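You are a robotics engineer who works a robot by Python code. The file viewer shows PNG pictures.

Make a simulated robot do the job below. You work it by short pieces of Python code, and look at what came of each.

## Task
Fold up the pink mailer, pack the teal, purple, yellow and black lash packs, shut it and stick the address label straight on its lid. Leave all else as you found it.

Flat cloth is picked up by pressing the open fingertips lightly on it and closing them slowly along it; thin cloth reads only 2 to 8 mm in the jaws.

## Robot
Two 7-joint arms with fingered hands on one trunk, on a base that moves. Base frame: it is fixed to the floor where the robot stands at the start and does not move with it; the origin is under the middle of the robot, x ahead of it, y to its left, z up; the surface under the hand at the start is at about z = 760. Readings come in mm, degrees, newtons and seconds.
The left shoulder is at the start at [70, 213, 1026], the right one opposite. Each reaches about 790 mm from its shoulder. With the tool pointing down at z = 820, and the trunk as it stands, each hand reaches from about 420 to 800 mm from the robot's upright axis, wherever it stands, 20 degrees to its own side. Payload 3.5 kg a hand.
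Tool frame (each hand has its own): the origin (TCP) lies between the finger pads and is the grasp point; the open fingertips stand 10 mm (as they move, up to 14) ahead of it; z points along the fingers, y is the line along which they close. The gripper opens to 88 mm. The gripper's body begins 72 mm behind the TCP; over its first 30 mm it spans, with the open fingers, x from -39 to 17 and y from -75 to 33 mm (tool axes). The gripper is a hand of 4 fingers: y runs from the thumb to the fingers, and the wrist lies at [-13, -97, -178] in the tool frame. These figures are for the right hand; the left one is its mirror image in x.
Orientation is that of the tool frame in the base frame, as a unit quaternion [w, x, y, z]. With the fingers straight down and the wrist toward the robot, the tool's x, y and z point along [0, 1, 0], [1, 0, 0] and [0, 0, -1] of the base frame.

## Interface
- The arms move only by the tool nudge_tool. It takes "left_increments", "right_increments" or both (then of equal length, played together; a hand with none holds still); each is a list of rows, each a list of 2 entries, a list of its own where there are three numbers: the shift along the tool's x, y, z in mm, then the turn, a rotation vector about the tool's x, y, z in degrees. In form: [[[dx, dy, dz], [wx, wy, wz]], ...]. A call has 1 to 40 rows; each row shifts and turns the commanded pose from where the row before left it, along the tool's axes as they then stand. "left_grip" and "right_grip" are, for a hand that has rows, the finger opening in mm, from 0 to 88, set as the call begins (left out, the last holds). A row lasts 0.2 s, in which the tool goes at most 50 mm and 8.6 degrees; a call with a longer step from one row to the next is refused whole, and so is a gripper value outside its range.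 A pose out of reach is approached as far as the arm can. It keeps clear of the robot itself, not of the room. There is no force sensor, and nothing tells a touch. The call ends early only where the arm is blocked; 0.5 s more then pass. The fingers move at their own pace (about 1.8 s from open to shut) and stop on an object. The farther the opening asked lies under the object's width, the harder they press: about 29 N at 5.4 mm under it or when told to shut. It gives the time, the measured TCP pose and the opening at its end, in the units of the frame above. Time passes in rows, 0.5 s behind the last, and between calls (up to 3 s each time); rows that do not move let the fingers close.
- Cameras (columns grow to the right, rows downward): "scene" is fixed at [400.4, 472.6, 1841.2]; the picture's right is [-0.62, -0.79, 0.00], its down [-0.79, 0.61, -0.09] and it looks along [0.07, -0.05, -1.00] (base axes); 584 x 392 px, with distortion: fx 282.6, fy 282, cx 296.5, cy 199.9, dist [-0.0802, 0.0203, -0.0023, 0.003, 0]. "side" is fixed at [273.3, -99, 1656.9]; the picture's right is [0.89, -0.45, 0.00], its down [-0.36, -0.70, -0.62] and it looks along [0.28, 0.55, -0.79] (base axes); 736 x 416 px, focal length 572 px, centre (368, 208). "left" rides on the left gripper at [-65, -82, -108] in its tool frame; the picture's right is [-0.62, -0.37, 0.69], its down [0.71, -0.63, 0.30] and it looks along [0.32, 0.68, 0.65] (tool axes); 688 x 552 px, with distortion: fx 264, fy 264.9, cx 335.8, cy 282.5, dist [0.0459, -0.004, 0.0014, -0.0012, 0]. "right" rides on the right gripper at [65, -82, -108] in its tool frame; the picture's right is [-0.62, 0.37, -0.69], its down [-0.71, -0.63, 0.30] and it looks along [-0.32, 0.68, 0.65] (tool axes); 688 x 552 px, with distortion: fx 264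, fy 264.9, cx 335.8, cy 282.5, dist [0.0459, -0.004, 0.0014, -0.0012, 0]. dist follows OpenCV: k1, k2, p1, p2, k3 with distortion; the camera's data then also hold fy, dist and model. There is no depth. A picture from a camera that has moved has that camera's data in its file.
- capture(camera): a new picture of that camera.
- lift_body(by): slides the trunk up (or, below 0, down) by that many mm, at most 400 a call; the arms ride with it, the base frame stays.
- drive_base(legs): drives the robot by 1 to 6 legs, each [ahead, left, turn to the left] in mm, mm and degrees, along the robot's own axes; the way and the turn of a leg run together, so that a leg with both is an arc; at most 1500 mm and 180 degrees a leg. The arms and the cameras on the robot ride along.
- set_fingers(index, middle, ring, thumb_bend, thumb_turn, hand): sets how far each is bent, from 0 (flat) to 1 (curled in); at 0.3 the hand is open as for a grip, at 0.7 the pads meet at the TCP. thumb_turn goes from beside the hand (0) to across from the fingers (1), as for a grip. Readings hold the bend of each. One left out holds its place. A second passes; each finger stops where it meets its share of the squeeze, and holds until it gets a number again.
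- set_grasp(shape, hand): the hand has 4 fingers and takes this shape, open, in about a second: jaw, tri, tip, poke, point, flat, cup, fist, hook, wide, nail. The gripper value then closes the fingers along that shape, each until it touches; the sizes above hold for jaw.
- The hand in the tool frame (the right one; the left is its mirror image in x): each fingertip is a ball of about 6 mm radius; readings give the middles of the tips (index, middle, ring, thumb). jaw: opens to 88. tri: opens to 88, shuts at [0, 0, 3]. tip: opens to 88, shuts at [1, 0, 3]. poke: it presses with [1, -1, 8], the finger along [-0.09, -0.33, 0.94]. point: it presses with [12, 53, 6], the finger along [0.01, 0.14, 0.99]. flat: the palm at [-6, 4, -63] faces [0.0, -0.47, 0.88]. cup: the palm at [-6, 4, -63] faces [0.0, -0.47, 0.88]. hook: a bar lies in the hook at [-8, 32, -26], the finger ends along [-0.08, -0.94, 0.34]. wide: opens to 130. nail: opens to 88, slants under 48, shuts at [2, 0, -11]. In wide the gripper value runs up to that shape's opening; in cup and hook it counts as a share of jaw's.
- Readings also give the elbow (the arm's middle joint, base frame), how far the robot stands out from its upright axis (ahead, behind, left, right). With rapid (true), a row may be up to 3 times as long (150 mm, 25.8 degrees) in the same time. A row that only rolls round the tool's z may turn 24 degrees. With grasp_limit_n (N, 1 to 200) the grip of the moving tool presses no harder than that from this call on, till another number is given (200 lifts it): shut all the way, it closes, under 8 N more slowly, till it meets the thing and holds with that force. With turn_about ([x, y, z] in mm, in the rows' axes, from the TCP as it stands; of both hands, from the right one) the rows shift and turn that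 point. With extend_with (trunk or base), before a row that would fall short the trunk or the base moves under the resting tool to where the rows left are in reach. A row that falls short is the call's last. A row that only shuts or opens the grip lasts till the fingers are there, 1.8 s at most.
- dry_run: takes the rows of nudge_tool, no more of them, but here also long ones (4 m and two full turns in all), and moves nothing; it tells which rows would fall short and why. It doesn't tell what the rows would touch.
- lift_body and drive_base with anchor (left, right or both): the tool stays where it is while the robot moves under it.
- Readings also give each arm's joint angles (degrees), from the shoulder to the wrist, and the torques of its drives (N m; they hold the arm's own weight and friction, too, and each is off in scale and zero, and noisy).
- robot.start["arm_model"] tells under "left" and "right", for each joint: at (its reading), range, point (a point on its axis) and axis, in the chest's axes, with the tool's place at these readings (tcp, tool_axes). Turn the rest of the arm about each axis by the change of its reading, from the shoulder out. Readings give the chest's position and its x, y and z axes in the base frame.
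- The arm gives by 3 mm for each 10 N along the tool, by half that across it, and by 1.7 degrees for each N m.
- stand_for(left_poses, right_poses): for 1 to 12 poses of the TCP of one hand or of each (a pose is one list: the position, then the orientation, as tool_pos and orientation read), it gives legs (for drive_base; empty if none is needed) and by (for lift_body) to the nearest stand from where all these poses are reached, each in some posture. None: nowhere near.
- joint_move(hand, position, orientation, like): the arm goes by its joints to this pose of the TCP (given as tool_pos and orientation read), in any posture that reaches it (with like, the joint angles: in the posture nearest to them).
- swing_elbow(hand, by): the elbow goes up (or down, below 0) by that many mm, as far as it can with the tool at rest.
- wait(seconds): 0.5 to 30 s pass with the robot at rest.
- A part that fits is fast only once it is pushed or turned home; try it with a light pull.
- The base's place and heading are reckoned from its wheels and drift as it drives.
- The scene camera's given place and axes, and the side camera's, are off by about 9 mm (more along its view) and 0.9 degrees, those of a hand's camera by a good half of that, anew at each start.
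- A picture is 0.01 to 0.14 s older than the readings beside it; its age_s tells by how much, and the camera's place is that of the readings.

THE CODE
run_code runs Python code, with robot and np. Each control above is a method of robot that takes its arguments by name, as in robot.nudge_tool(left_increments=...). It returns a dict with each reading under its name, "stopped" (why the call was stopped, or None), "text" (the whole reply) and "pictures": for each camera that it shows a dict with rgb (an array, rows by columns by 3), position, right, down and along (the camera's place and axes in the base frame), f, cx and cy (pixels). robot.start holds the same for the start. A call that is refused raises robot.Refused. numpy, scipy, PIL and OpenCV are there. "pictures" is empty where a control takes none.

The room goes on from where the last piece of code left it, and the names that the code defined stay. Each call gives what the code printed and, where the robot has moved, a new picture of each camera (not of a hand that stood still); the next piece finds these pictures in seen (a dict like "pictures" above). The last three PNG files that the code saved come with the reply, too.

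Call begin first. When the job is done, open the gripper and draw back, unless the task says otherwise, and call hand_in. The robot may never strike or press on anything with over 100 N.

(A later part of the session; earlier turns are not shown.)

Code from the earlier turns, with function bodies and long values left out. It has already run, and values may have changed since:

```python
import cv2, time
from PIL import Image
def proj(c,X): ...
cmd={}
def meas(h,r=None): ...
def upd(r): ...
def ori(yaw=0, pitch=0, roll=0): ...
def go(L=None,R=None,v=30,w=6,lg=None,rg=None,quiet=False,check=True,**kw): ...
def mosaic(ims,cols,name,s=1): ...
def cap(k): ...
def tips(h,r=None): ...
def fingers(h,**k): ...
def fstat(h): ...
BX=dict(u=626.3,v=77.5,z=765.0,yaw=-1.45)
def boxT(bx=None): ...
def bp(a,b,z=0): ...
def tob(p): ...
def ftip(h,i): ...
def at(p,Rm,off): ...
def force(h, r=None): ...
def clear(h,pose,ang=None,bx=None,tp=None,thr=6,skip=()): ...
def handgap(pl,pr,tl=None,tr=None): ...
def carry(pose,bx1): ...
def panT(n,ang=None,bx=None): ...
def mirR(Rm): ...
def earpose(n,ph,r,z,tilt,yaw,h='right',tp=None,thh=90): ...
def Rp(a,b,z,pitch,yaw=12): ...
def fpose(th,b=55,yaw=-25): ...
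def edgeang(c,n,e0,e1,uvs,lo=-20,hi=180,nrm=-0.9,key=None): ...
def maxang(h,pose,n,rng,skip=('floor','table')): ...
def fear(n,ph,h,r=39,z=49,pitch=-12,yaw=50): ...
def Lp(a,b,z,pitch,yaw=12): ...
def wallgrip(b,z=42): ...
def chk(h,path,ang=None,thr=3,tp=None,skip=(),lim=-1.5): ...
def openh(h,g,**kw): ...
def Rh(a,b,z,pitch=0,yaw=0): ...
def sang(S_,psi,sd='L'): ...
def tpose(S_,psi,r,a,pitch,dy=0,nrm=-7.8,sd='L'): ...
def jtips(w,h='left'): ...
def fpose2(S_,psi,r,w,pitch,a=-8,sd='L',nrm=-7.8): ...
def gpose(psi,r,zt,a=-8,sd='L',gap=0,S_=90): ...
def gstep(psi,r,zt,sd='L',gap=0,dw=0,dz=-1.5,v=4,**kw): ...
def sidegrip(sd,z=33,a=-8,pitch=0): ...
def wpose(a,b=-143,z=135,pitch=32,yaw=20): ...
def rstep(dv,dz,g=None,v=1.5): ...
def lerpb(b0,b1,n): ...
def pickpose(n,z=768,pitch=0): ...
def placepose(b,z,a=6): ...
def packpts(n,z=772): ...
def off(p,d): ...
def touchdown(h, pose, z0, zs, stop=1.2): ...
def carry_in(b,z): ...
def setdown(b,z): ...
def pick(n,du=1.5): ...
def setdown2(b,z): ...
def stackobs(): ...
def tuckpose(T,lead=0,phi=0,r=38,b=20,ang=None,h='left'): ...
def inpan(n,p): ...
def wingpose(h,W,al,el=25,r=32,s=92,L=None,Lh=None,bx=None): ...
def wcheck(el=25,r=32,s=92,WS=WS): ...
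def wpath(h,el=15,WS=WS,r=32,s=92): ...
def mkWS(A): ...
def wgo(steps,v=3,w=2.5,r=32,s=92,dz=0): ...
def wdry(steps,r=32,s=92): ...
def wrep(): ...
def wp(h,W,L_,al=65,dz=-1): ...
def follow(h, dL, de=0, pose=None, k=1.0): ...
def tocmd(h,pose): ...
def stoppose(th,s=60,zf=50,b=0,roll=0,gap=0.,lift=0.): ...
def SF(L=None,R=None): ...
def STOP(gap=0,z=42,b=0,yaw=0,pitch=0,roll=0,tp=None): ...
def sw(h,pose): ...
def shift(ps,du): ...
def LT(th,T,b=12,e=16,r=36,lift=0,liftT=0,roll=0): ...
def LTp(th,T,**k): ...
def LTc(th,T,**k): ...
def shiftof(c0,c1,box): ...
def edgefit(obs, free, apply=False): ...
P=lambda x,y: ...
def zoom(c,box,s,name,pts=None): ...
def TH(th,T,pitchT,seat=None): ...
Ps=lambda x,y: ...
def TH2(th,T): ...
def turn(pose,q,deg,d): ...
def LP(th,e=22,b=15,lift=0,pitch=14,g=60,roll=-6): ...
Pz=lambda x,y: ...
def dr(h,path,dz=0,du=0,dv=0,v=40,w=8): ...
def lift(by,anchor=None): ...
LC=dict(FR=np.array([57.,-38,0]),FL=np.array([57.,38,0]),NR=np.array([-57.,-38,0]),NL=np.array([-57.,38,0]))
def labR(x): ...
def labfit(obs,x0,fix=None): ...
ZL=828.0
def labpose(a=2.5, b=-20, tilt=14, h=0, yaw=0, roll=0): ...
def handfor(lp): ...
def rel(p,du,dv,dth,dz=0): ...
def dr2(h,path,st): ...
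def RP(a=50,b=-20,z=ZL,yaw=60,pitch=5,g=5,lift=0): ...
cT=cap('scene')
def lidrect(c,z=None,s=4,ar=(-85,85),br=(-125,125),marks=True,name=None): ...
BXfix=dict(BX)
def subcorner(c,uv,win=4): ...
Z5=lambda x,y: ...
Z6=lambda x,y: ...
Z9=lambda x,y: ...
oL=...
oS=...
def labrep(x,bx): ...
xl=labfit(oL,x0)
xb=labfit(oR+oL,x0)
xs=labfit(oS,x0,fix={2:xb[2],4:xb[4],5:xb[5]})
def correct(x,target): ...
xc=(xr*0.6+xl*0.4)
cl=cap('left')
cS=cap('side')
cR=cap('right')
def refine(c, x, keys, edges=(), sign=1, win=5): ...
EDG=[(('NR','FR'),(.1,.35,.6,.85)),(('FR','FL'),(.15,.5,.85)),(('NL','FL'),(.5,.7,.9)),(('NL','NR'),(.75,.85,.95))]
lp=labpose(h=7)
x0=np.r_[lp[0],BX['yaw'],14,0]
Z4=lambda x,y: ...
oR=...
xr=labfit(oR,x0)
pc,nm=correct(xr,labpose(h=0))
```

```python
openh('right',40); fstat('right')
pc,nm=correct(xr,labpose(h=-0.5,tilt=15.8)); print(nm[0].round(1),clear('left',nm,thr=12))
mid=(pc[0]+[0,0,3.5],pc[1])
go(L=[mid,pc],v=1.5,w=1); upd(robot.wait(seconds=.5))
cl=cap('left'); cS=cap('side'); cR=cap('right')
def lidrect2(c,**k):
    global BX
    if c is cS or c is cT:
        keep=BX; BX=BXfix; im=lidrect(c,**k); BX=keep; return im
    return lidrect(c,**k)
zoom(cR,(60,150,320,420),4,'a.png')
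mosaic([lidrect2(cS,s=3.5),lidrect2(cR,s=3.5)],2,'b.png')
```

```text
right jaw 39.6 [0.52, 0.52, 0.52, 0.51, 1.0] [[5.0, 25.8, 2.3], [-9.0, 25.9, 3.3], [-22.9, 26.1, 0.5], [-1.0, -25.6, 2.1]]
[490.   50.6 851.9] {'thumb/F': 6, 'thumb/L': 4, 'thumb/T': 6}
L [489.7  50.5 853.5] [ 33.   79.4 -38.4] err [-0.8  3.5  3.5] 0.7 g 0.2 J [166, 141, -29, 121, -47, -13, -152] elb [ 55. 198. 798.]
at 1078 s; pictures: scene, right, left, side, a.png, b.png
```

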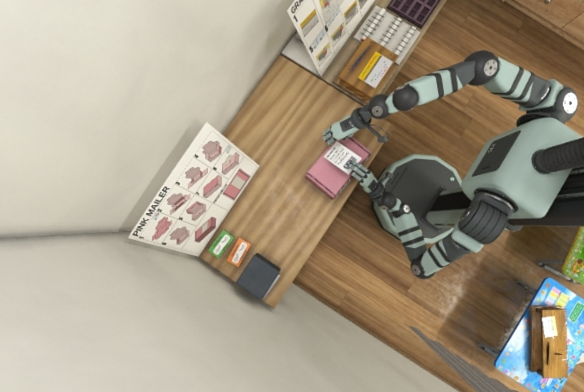

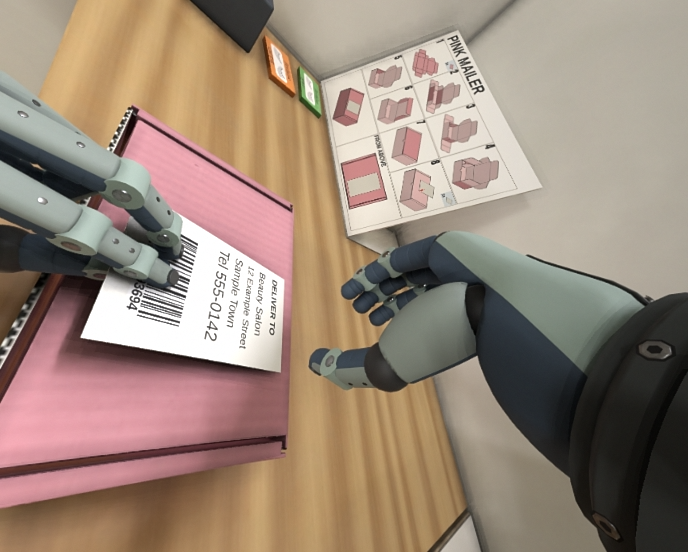

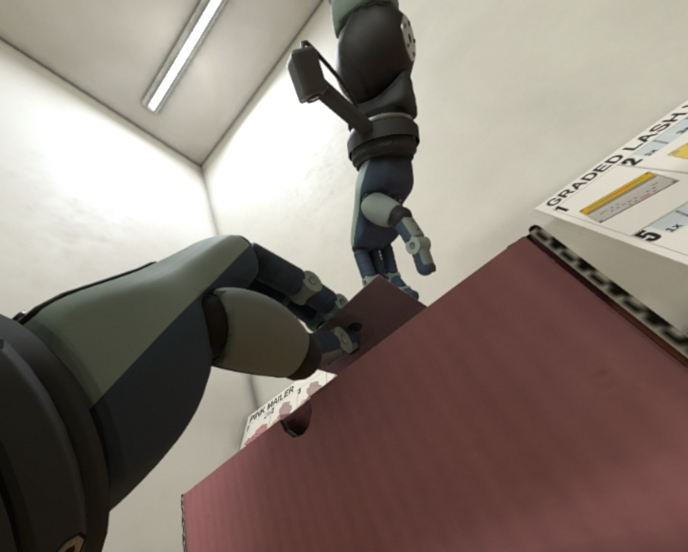

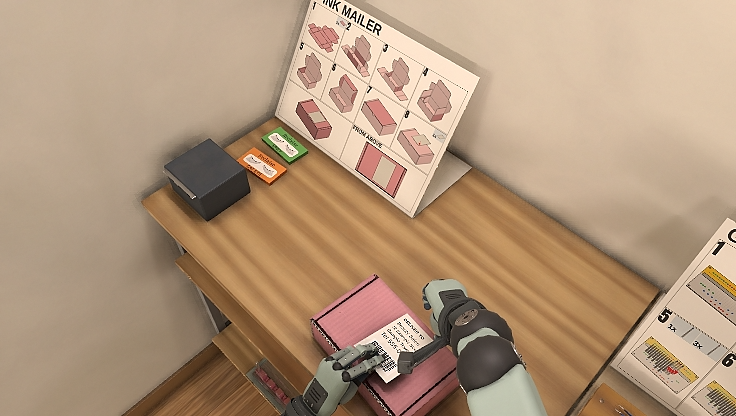

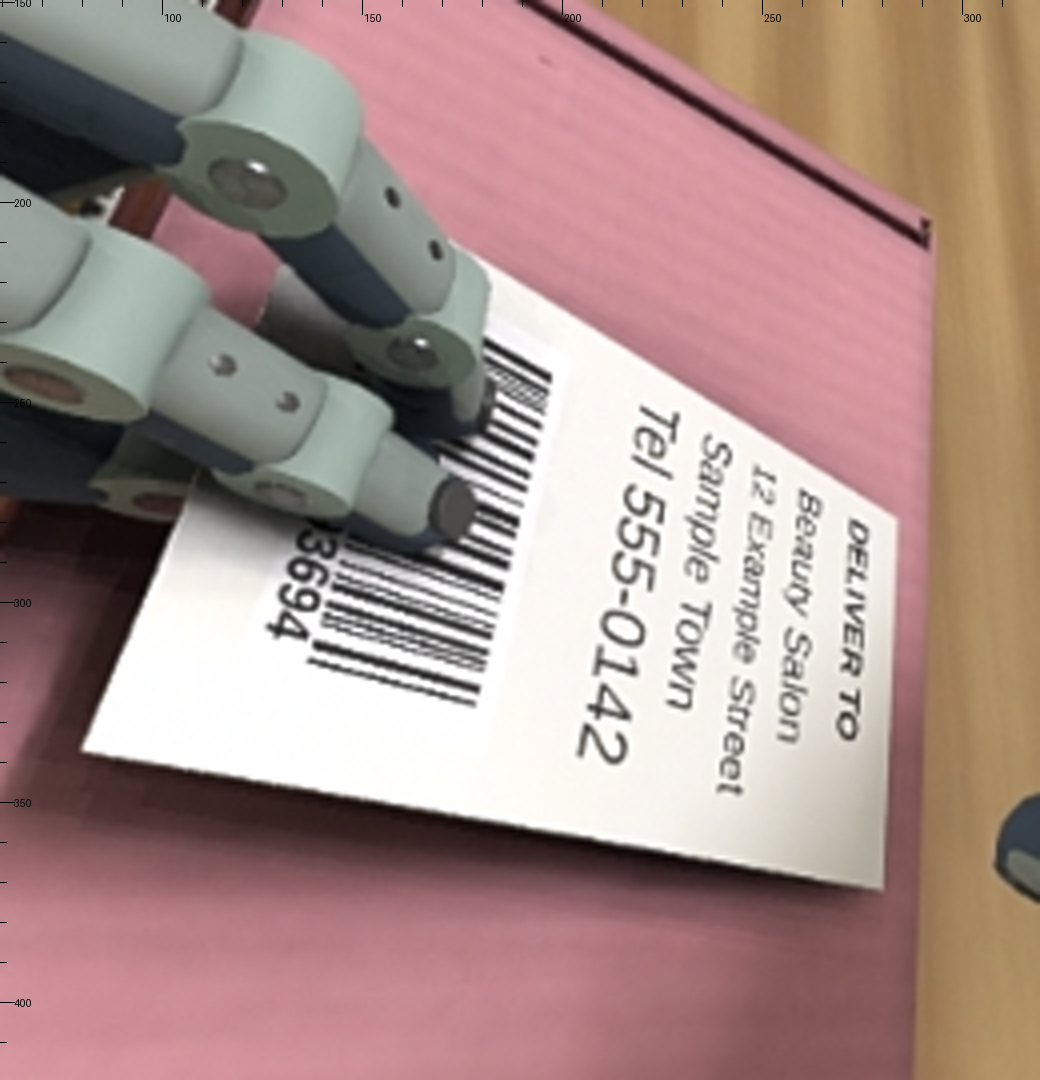

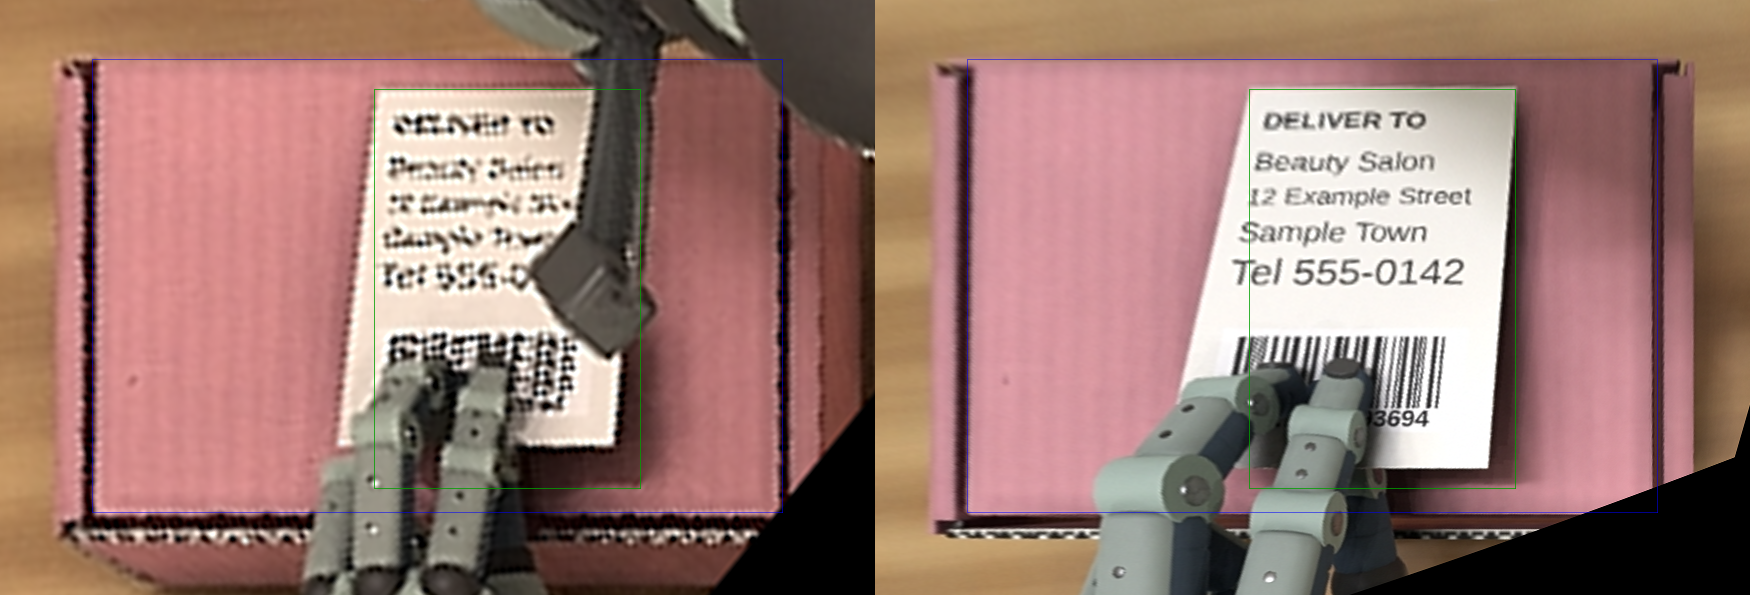

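```python
oR=[(cR,'NR',Z4(81,751),1),(cR,'FR',Z4(883,890),1),(cR,'FL',Z4(897,519),1),(cR,('NL','FL'),Z4(490,265),1),(cR,('NL','NR'),Z4(268,300),1)]
xr=labfit(oR,xr); labrep(xr,BX)
go(L=[off(cmd['left'],[0,0,-1.5])],v=1,quiet=True)
def RT_(a,b,h,yaw=55,pitch=10):
    p=bp(a,b,0); p[2]=ZL+6+h; return at(p,ori(BX['yaw']+yaw,pitch),np.array([-0.5,-25.8,2.3]))
ER=meas('right')[0]-cmd['right'][0]
p1=RT_(51,-20,12); print(clear('right',RT_(51,-20,2),thr=15),handgap(meas('left'),RT_(51,-20,2)))
go(R=[off(RT_(51,-20,30),-ER),off(p1,-ER)],v=5,w=2); upd(robot.wait(seconds=.5))
ER=meas('right')[0]-cmd['right'][0]; print(tob(tips('right')[3]).round(1))
cR=cap('right'); cS=cap('side')
zoom(cR,(100,150,480,552),3,'a.png',pts=list(tips('right'))+[np.r_[tips('right')[3][:2],ZL+2.3]]+[xr[:3]+labR(xr)@LC[k] for k in LC])
```

```text
[ 5.313e+02  4.540e+01  8.438e+02 -5.900e+00  1.550e+01 -4.000e-01] [ 0.2 -0.  -0.2  0.1  0.2  0.  -0.1 -0.2]
   yaw rel -0.2 tilt 15.5 roll -0.4 {'FR': array([ 59.8, -58.4,   0.8]), 'FL': array([59.9, 17.6,  0.3]), 'NR': array([-50.1, -58.1,  31.3]), 'NL': array([-50. ,  17.9,  30.9])}
{'indextip/B': 12, 'thumbtip/B': 12, 'indextip/L': 12, 'thumb/L': 14, 'thumbtip/L': 2} (41, 'index', 'cam')
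R [596.2  58.8 852. ] [48.5 10.4  0.1] err [ 9.8 -0.2  1.2] 0.9 g 39.6 J [102, -22, 69, 43, 35, -6, -60] elb [ 352. -265. 1078.]
[ 54.2 -20.9  82.4]
at 1082 s; pictures: scene, right, side, a.png
```

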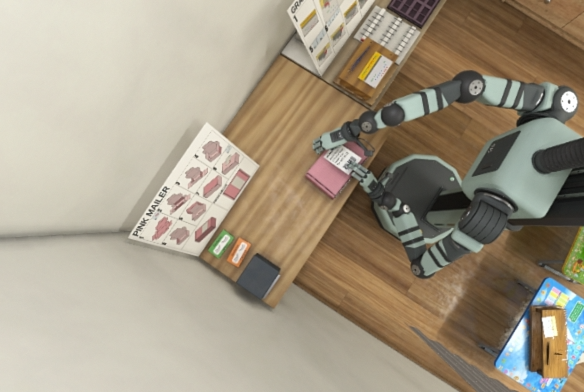

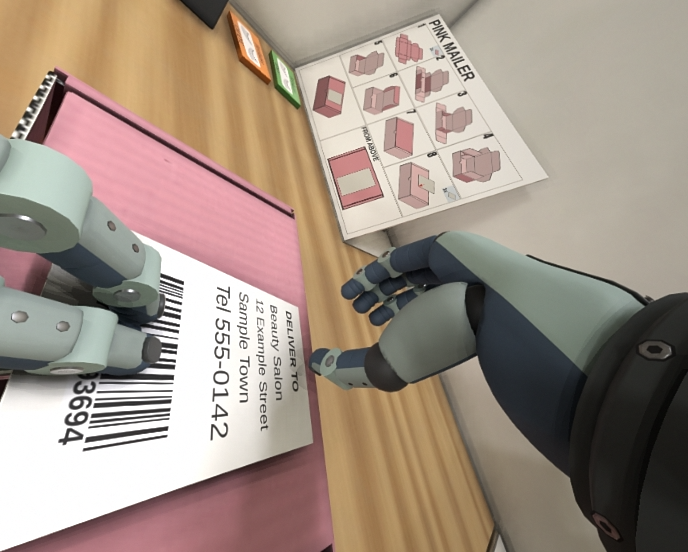

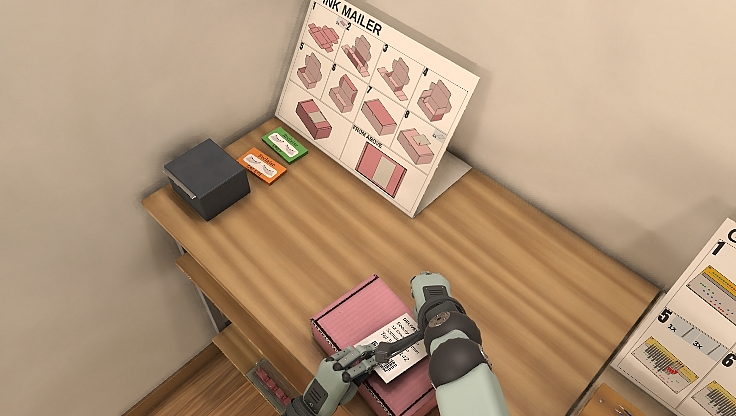

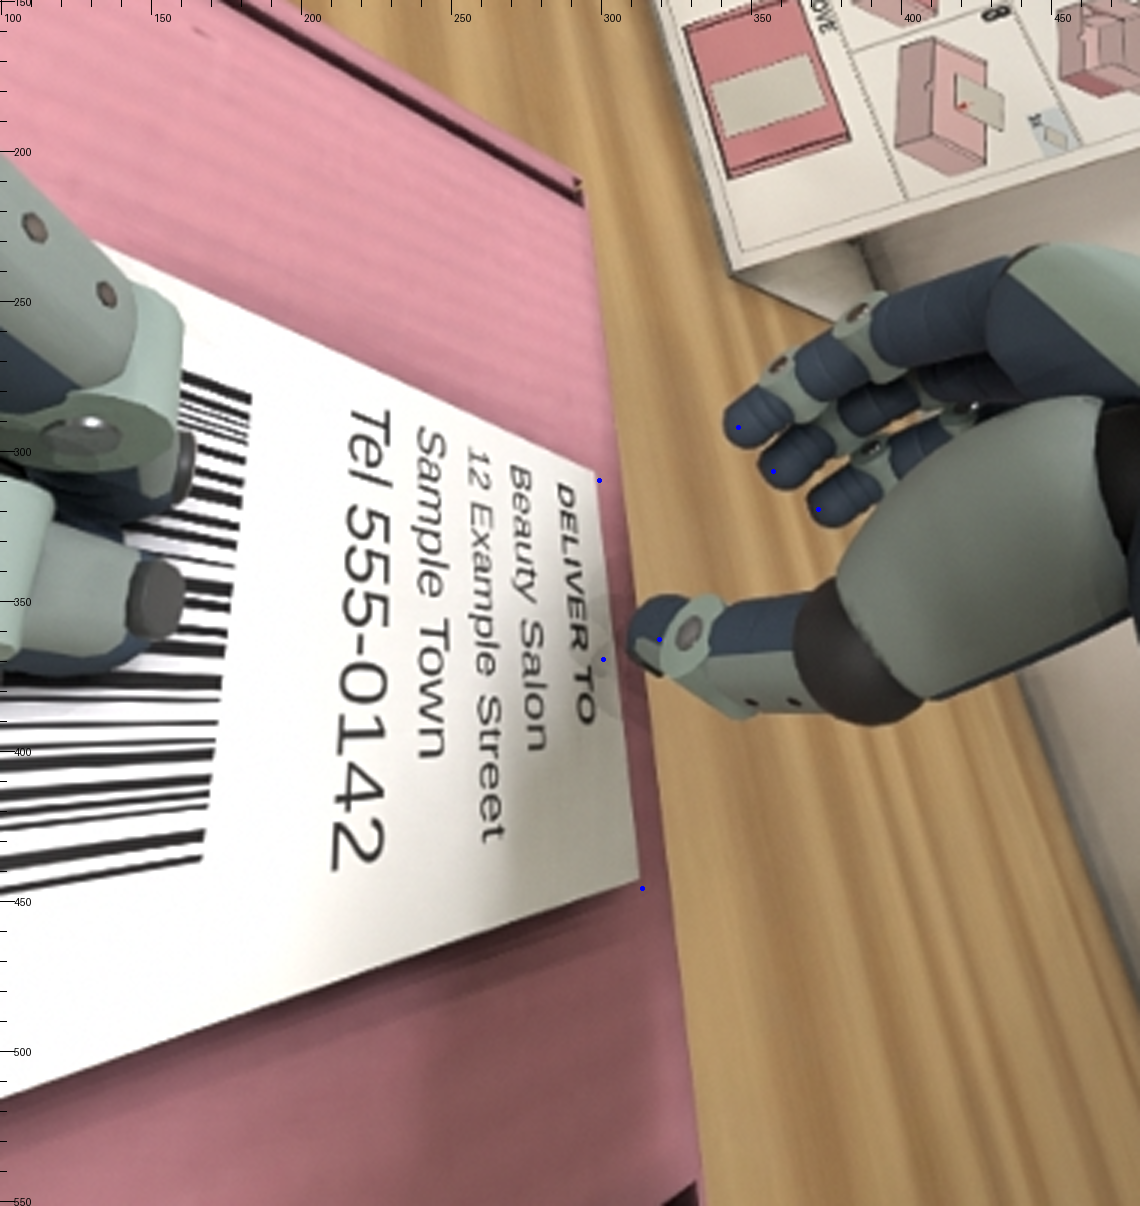

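```python
ua=boxT()[0][:,0]
base=off(cmd['right'],-ua*2.8)
def rread(n=3):
    o=[]
    for i in range(n):
        upd(robot.wait(seconds=.5)); o.append(np.r_[force('right')[[0,1,3]],meas('right')[0][2]-cmd['right'][0][2],tob(tips('right')[3]),ftip('right',3)])
    return np.mean(o,0).round(2)
for dz in (-4,-7,-8.5,-10):
    go(R=[off(base,[0,0,dz])],v=1.5,quiet=True); print(dz,rread(2))
cR=cap('right'); cS=cap('side')
zoom(cR,(200,250,420,500),5,'a.png',pts=list(tips('right')))
```

```text
-4 [ 14.27   2.32  -1.88   4.71  49.57 -19.26  81.81  -1.   -25.6    2.1 ]
-7 [ 14.02   2.05  -1.88   2.51  49.82 -20.03  76.6   -1.   -25.6    2.1 ]
-8.5 [ 14.     2.14  -1.87   4.26  50.83 -21.27  76.85  -1.   -25.6    2.1 ]
-10 [ 13.34   1.46  -1.85   4.56  50.62 -21.24  75.44  -0.9  -25.7    2.3 ]
at 1089 s; pictures: scene, right, side, a.png
```

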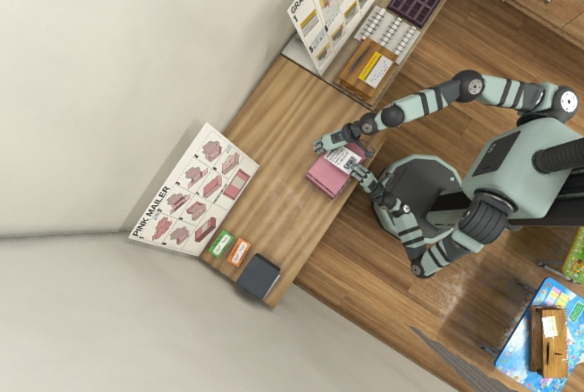

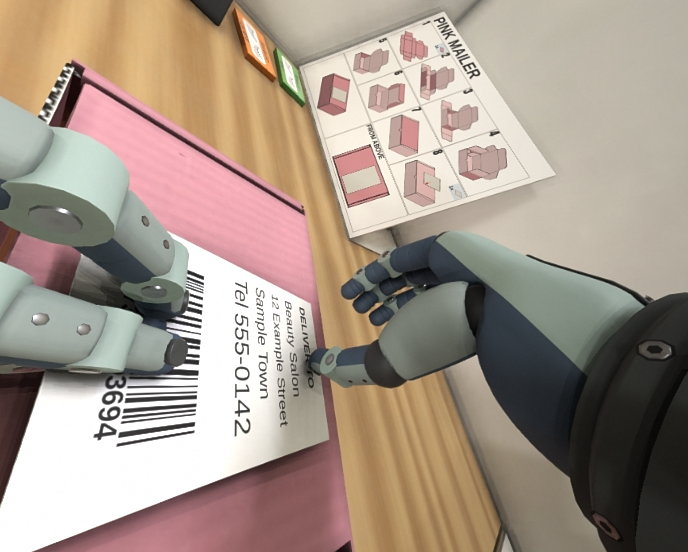

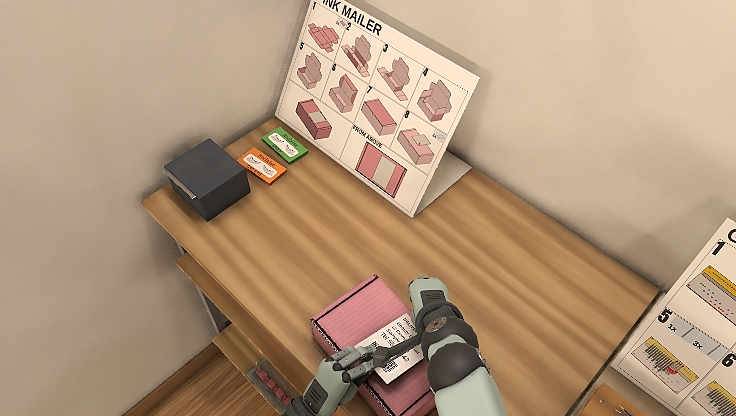

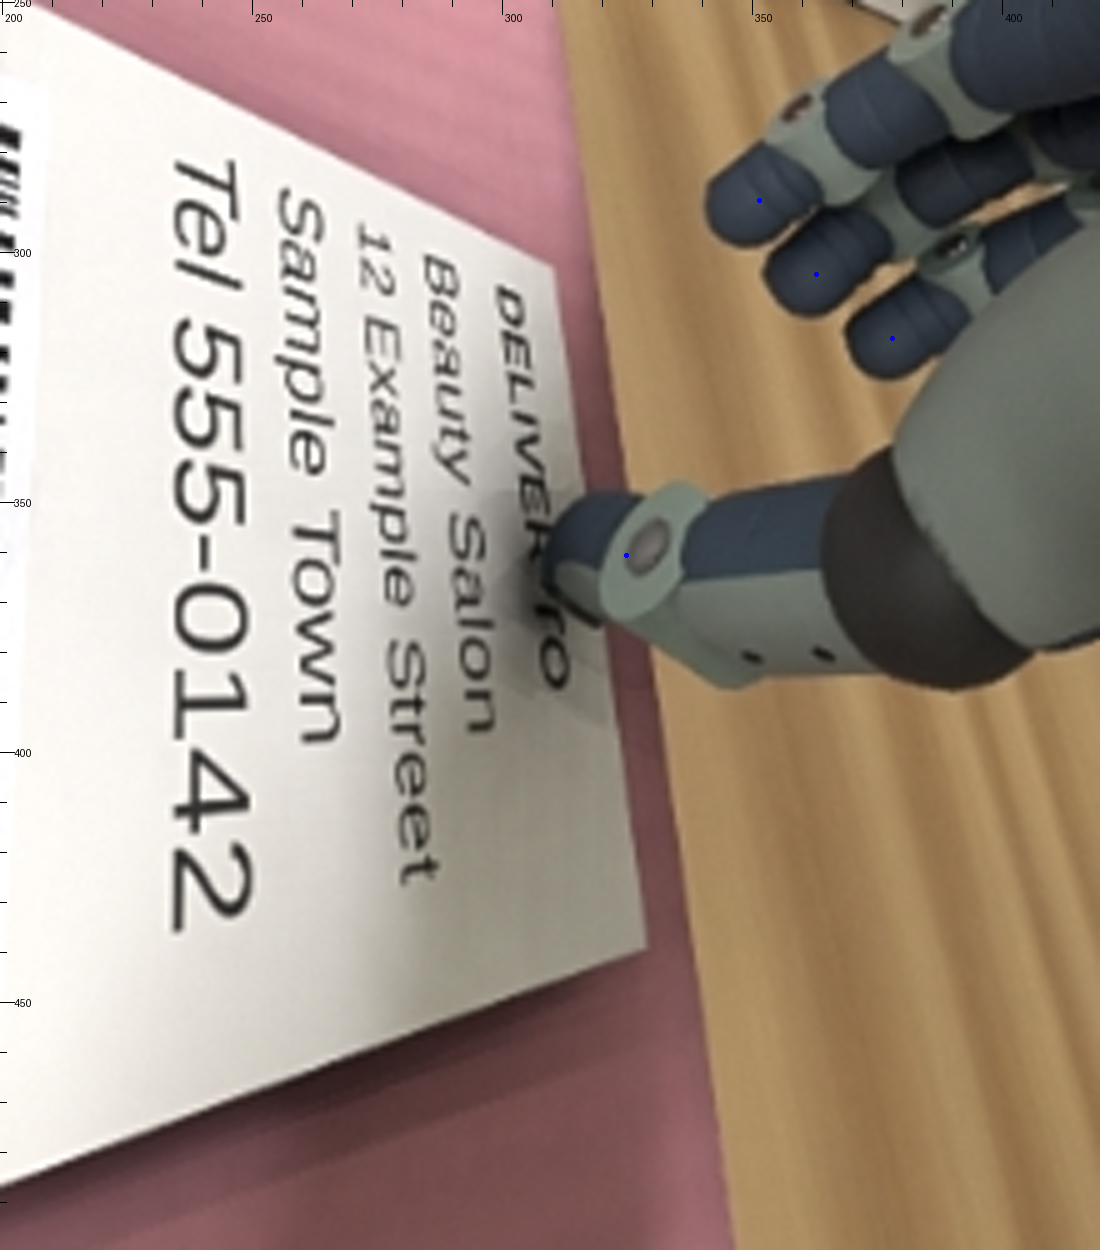

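```python
go(R=[off(base,[0,0,-11.2])],v=1,quiet=True); print(rread(2))
c0=cap('right')
fingers('left',index=0.56,middle=0.56); upd(robot.wait(seconds=.5)); fstat('left'); print(rread(1))
cR=cap('right'); cS=cap('side'); cl=cap('left')
print('far corners shift',shiftof(c0,cR,(315,425,340,452)),shiftof(c0,cR,(295,290,318,312)))
zoom(cl,(250,220,490,410),5,'a.png',pts=list(tips('left')))
print(clear('left',meas('left'),thr=15),handgap(meas('left'),meas('right')))
```

```text
[ 12.28   1.12  -1.25   4.91  47.63 -21.83  73.87   0.5  -28.2    2.6 ]
left fingers 3.5 [0.61, 0.56, 1.0, 0.71, 1.0] [[-9.2, 8.8, 5.3], [5.5, 20.0, 3.7], [21.6, -4.4, -54.9], [0.4, -6.5, 3.2]]
[ 12.05   1.57  -1.05   4.71  48.46 -20.35  74.09   0.1  -26.8    2.4 ]
far corners shift [0.09 0.6 ] [0.21 0.3 ]
{'thumb/F': 6, 'thumb/L': 4, 'thumbtip/L': 13, 'thumb/T': 6} (34, 'middle', 'cam')
at 1094 s; pictures: scene, left, side, a.png
```

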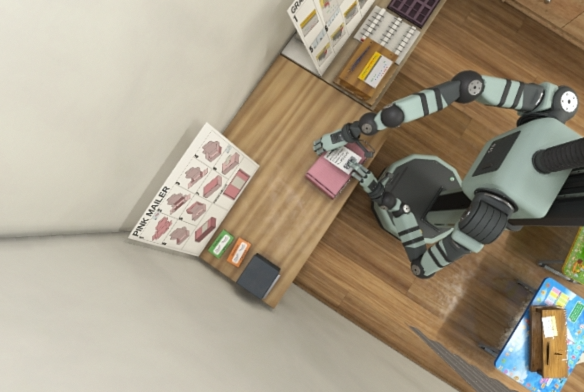

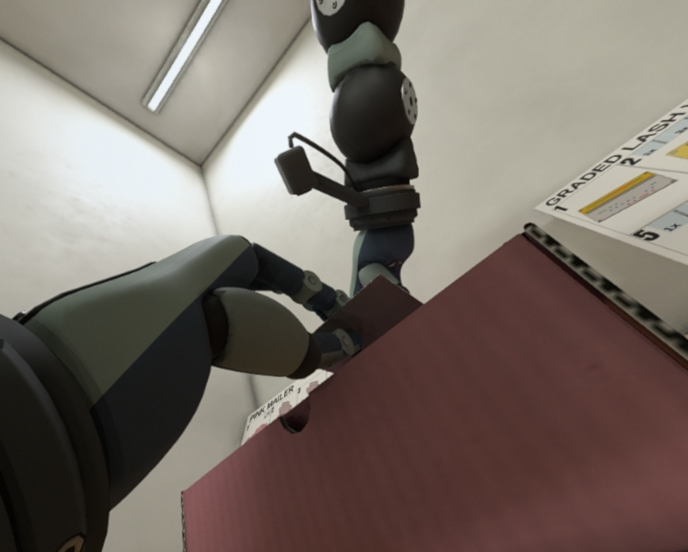

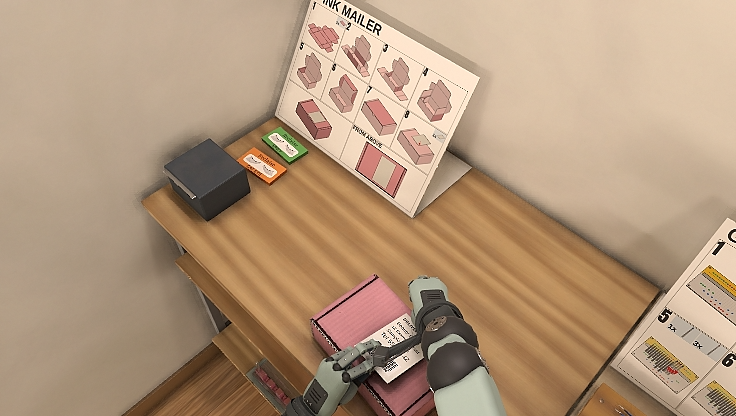

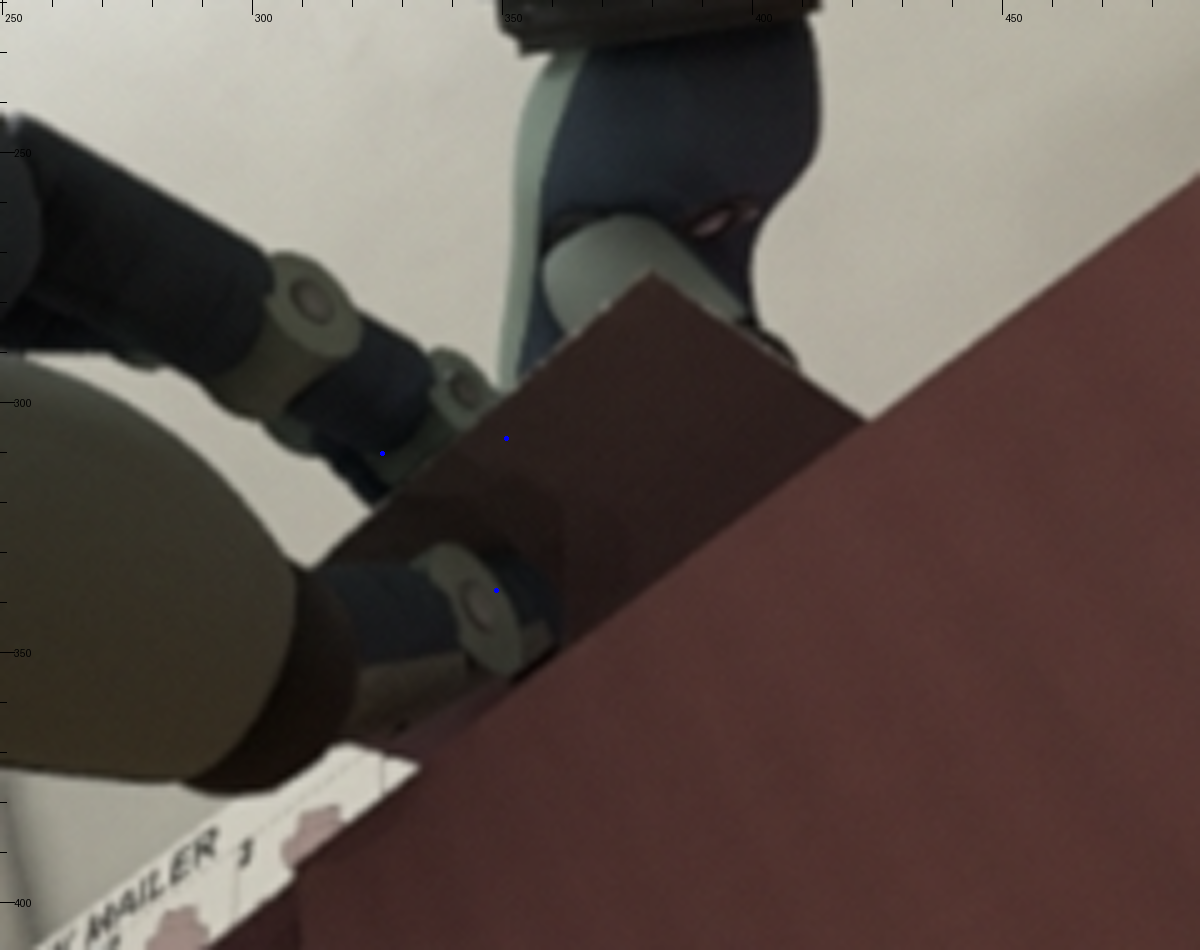

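```python
fingers('left',index=0.5); fstat('left')
print(dr('left',[off(cmd['left'],-ua*35)],v=2))
go(L=[off(cmd['left'],-ua*13)],v=1.5,quiet=True)
cR=cap('right'); print('far corners shift',shiftof(c0,cR,(315,425,340,452)),shiftof(c0,cR,(295,290,318,312)),rread(1))
cR1=cR
go(L=[off(cmd['left'],-ua*22)],v=1.5); upd(robot.wait(seconds=.5))
cR=cap('right'); cS=cap('side'); cl=cap('left'); print(rread(1))
mosaic([Image.fromarray(cR1['rgb']),Image.fromarray(cR['rgb'])],2,'a.png')
mosaic([lidrect2(cS,s=3.5),lidrect2(cR,s=3.5)],2,'b.png')
```

```text
left fingers 9.3 [0.54, 0.56, 1.0, 0.71, 1.0] [[-4.7, 17.6, 6.0], [6.0, 20.9, 3.7], [21.6, -4.4, -54.9], [0.4, -6.5, 3.2]]
(18, 'every row is in reach')
far corners shift [0.34 0.72] [0.11 0.51] [ 12.33   1.9   -1.23   4.31  47.97 -21.24  74.34  -0.2  -27.6    1.6 ]
L [455.2  53.2 853.4] [ 33.5  79.5 -38.8] err [-0.4  2.8  4.9] 0.7 g 9.8 J [159, 138, -29, 126, -51, -16, -153] elb [ 29. 211. 813.]
[ 13.93   2.14  -1.86   3.91  48.54 -21.45  72.63   1.6  -27.2    3.  ]
at 1102 s; pictures: scene, left, side, a.png, b.png
```

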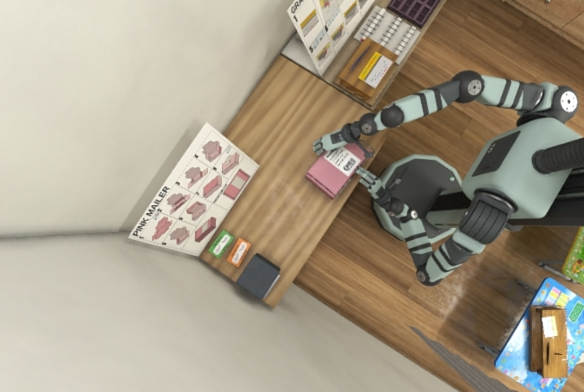

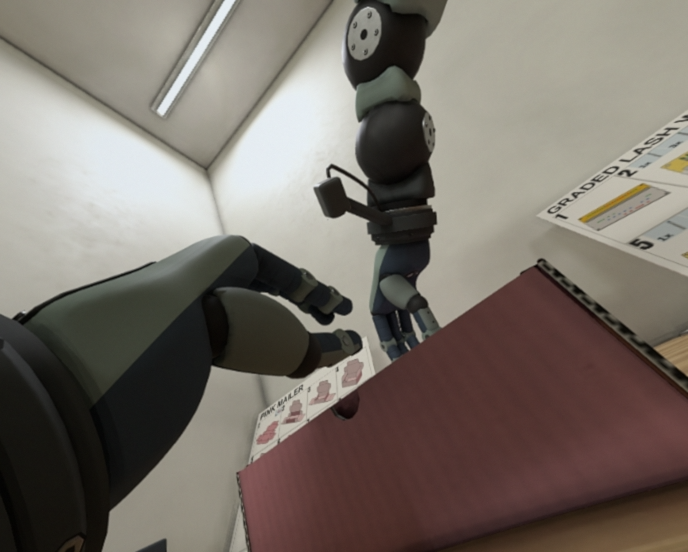

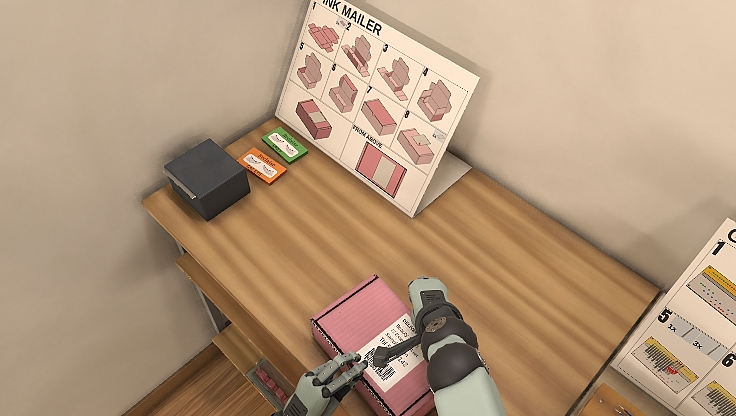

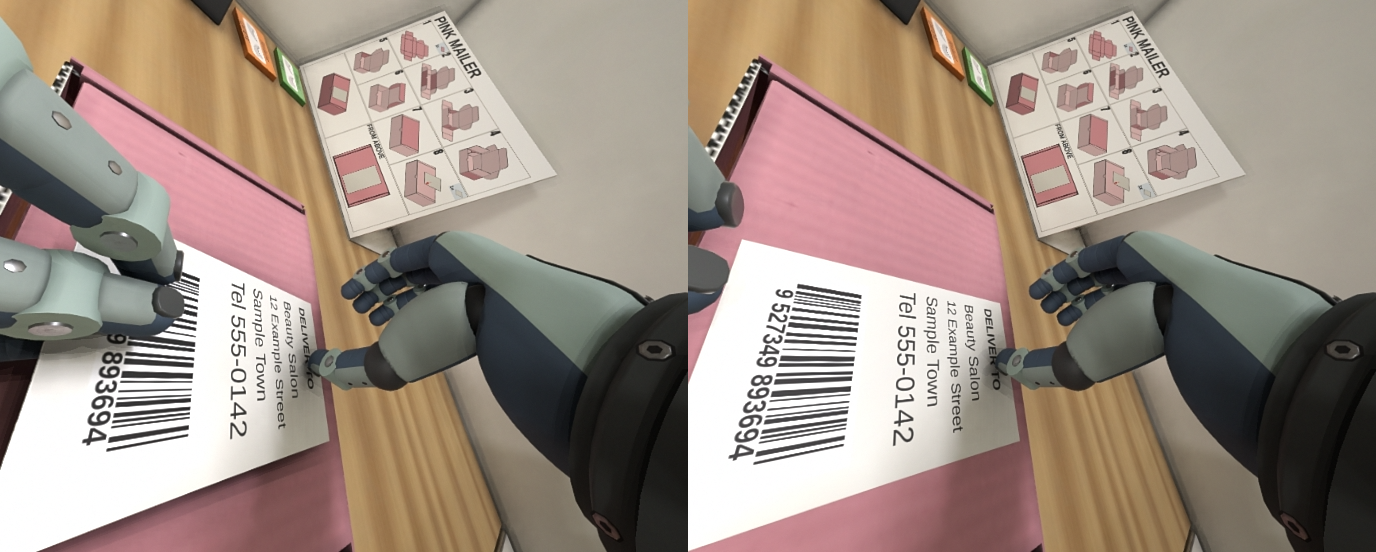

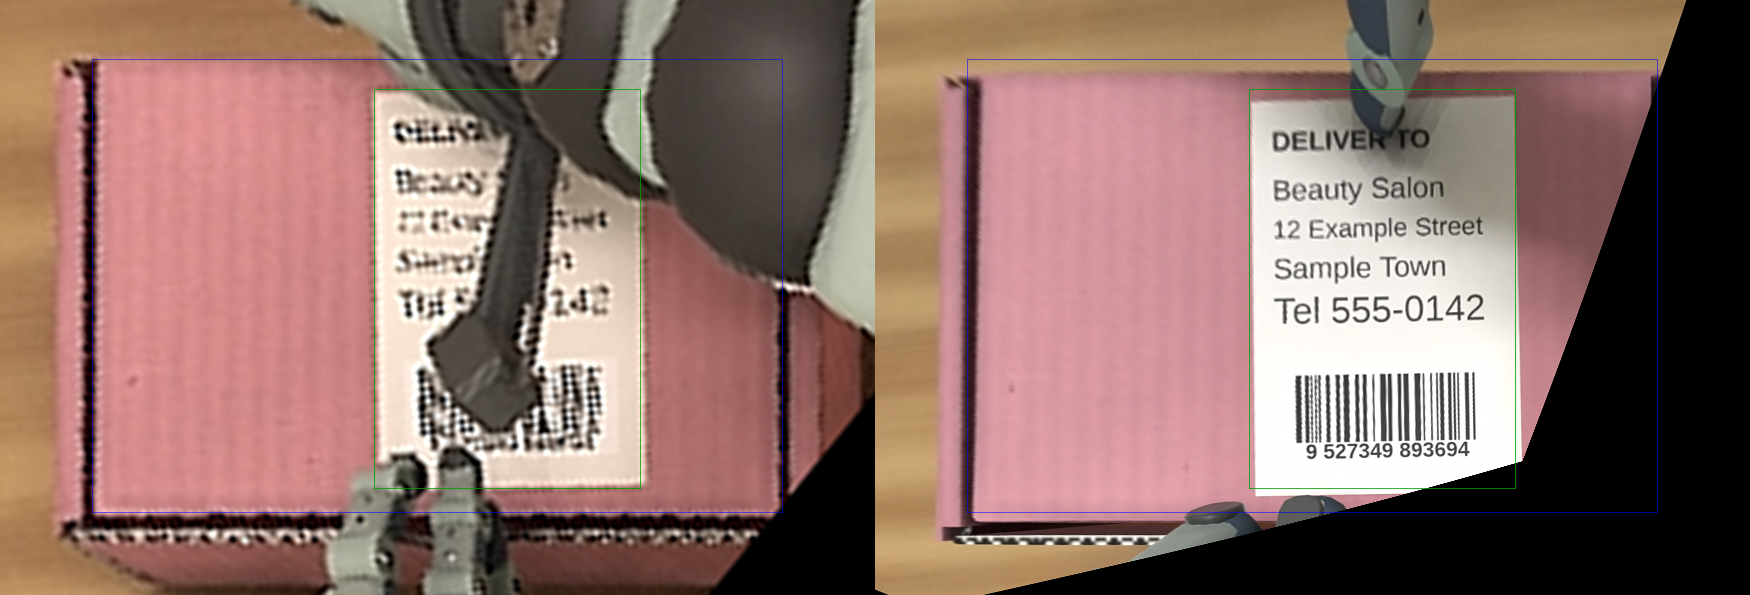

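```python
pL=[off(cmd['left'],[-15,10,15]),off(cmd['left'],[-20,130,50])]
print(dr('left',pL))
go(R=[off(cmd['right'],[0,0,6])],v=2,quiet=True)
ER=meas('right')[0]-cmd['right'][0]
pV=off(RT_(45,-50,85),-ER)
go(L=pL,R=[off(cmd['right'],[0,0,25]),pV],v=12); upd(robot.wait(seconds=.5))
cR=cap('right'); cS=cap('side'); cT=cap('scene')
def measure(c,s=6,name=None):
    im=np.array(lidrect2(c,s=s,marks=False)).astype(np.float32); g=cv2.GaussianBlur(im,(0,0),1.5)
    def edge(horizontal,pos,rng,ch,sign,win=5):
        pts=[]
        for t in np.linspace(*rng,25):
            if horizontal: x=int((125-t)*s); y0=int((85-pos-win)*s); pr_=g[y0:y0+2*win*s,x-2:x+3].mean(1)@ch; i=(sign*(pr_[4:]-pr_[:-4])).argmax()+2; pts.append((t,85-(y0+i)/s))
            else: y=int((85-t)*s); x0=int((125-pos-win)*s); pr_=g[y-2:y+3,x0:x0+2*win*s].mean(0)@ch; i=(sign*(pr_[4:]-pr_[:-4])).argmax()+2; pts.append((t,125-(x0+i)/s))
        pts=np.array(pts); from scipy.stats import theilslopes; k,c_=theilslopes(pts[:,1],pts[:,0])[:2]
        return round(c_+k*np.mean(rng),2),round(np.degrees(np.arctan(k))*(-1 if horizontal else 1),2)
    G=np.array([0,1.,0]); R_=np.array([1.,0,0]); Bm=np.array([0,-1.,1])
    o=dict(labL=edge(0,17,(-45,50),G,1),labR=edge(0,-59,(-45,50),G,-1),labF=edge(1,59,(-52,12),G,1),labN=edge(1,-55,(-52,12),G,-1),
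           lidL=edge(0,97.5,(-50,55),R_,1),lidR=edge(0,-97.5,(-40,55),R_,-1),lidB=edge(1,68,(-80,80),Bm,1),lidF=edge(1,-62,(-70,85),R_,-1))
    print(o); return o
m1=measure(cR); measure(cS)
mosaic([lidrect2(cS,s=3.5),lidrect2(cR,s=3.5)],2,'b.png')
```

```text
(5, 'every row is in reach')
L [435.6 184.1 901.9] [ 33.   79.5 -38.4] err [-0.1  3.7  3.4] 0.6 g 23.5 J [134, 115, -3, 125, -64, -13, -124] elb [ 13. 290. 926.]
R [584.1  31.1 924.6] [48.5 10.5  0.1] err [ 8.4 -0.4  3.3] 0.9 g 40.4 J [110, -13, 77, 56, 42, -5, -58] elb [ 356. -309. 1128.]
{'labL': (np.float64(17.17), np.float64(0.66)), 'labR': (np.float64(-58.83), np.float64(1.1)), 'labF': (np.float64(58.17), np.float64(1.19)), 'labN': (np.float64(-55.5), np.float64(0.8)), 'lidL': (np.float64(96.5), np.float64(-0.69)), 'lidR': (np.float64(-97.5), np.float64(0.12)), 'lidB': (np.float64(66.83), np.float64(-0.0)), 'lidF': (np.float64(-62.83), np.float64(0.16))}
{'labL': (np.float64(17.5), np.float64(0.8)), 'labR': (np.float64(-58.5), np.float64(0.9)), 'labF': (np.float64(59.5), np.float64(1.19)), 'labN': (np.float64(-54.17), np.float64(1.05)), 'lidL': (np.float64(98.0), np.float64(-0.34)), 'lidR': (np.float64(-97.5), np.float64(0.0)), 'lidB': (np.float64(68.33), np.float64(-0.57)), 'lidF': (np.float64(-62.17), np.float64(-0.0))}
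at 1107 s; pictures: scene, right, left, side, b.png
```

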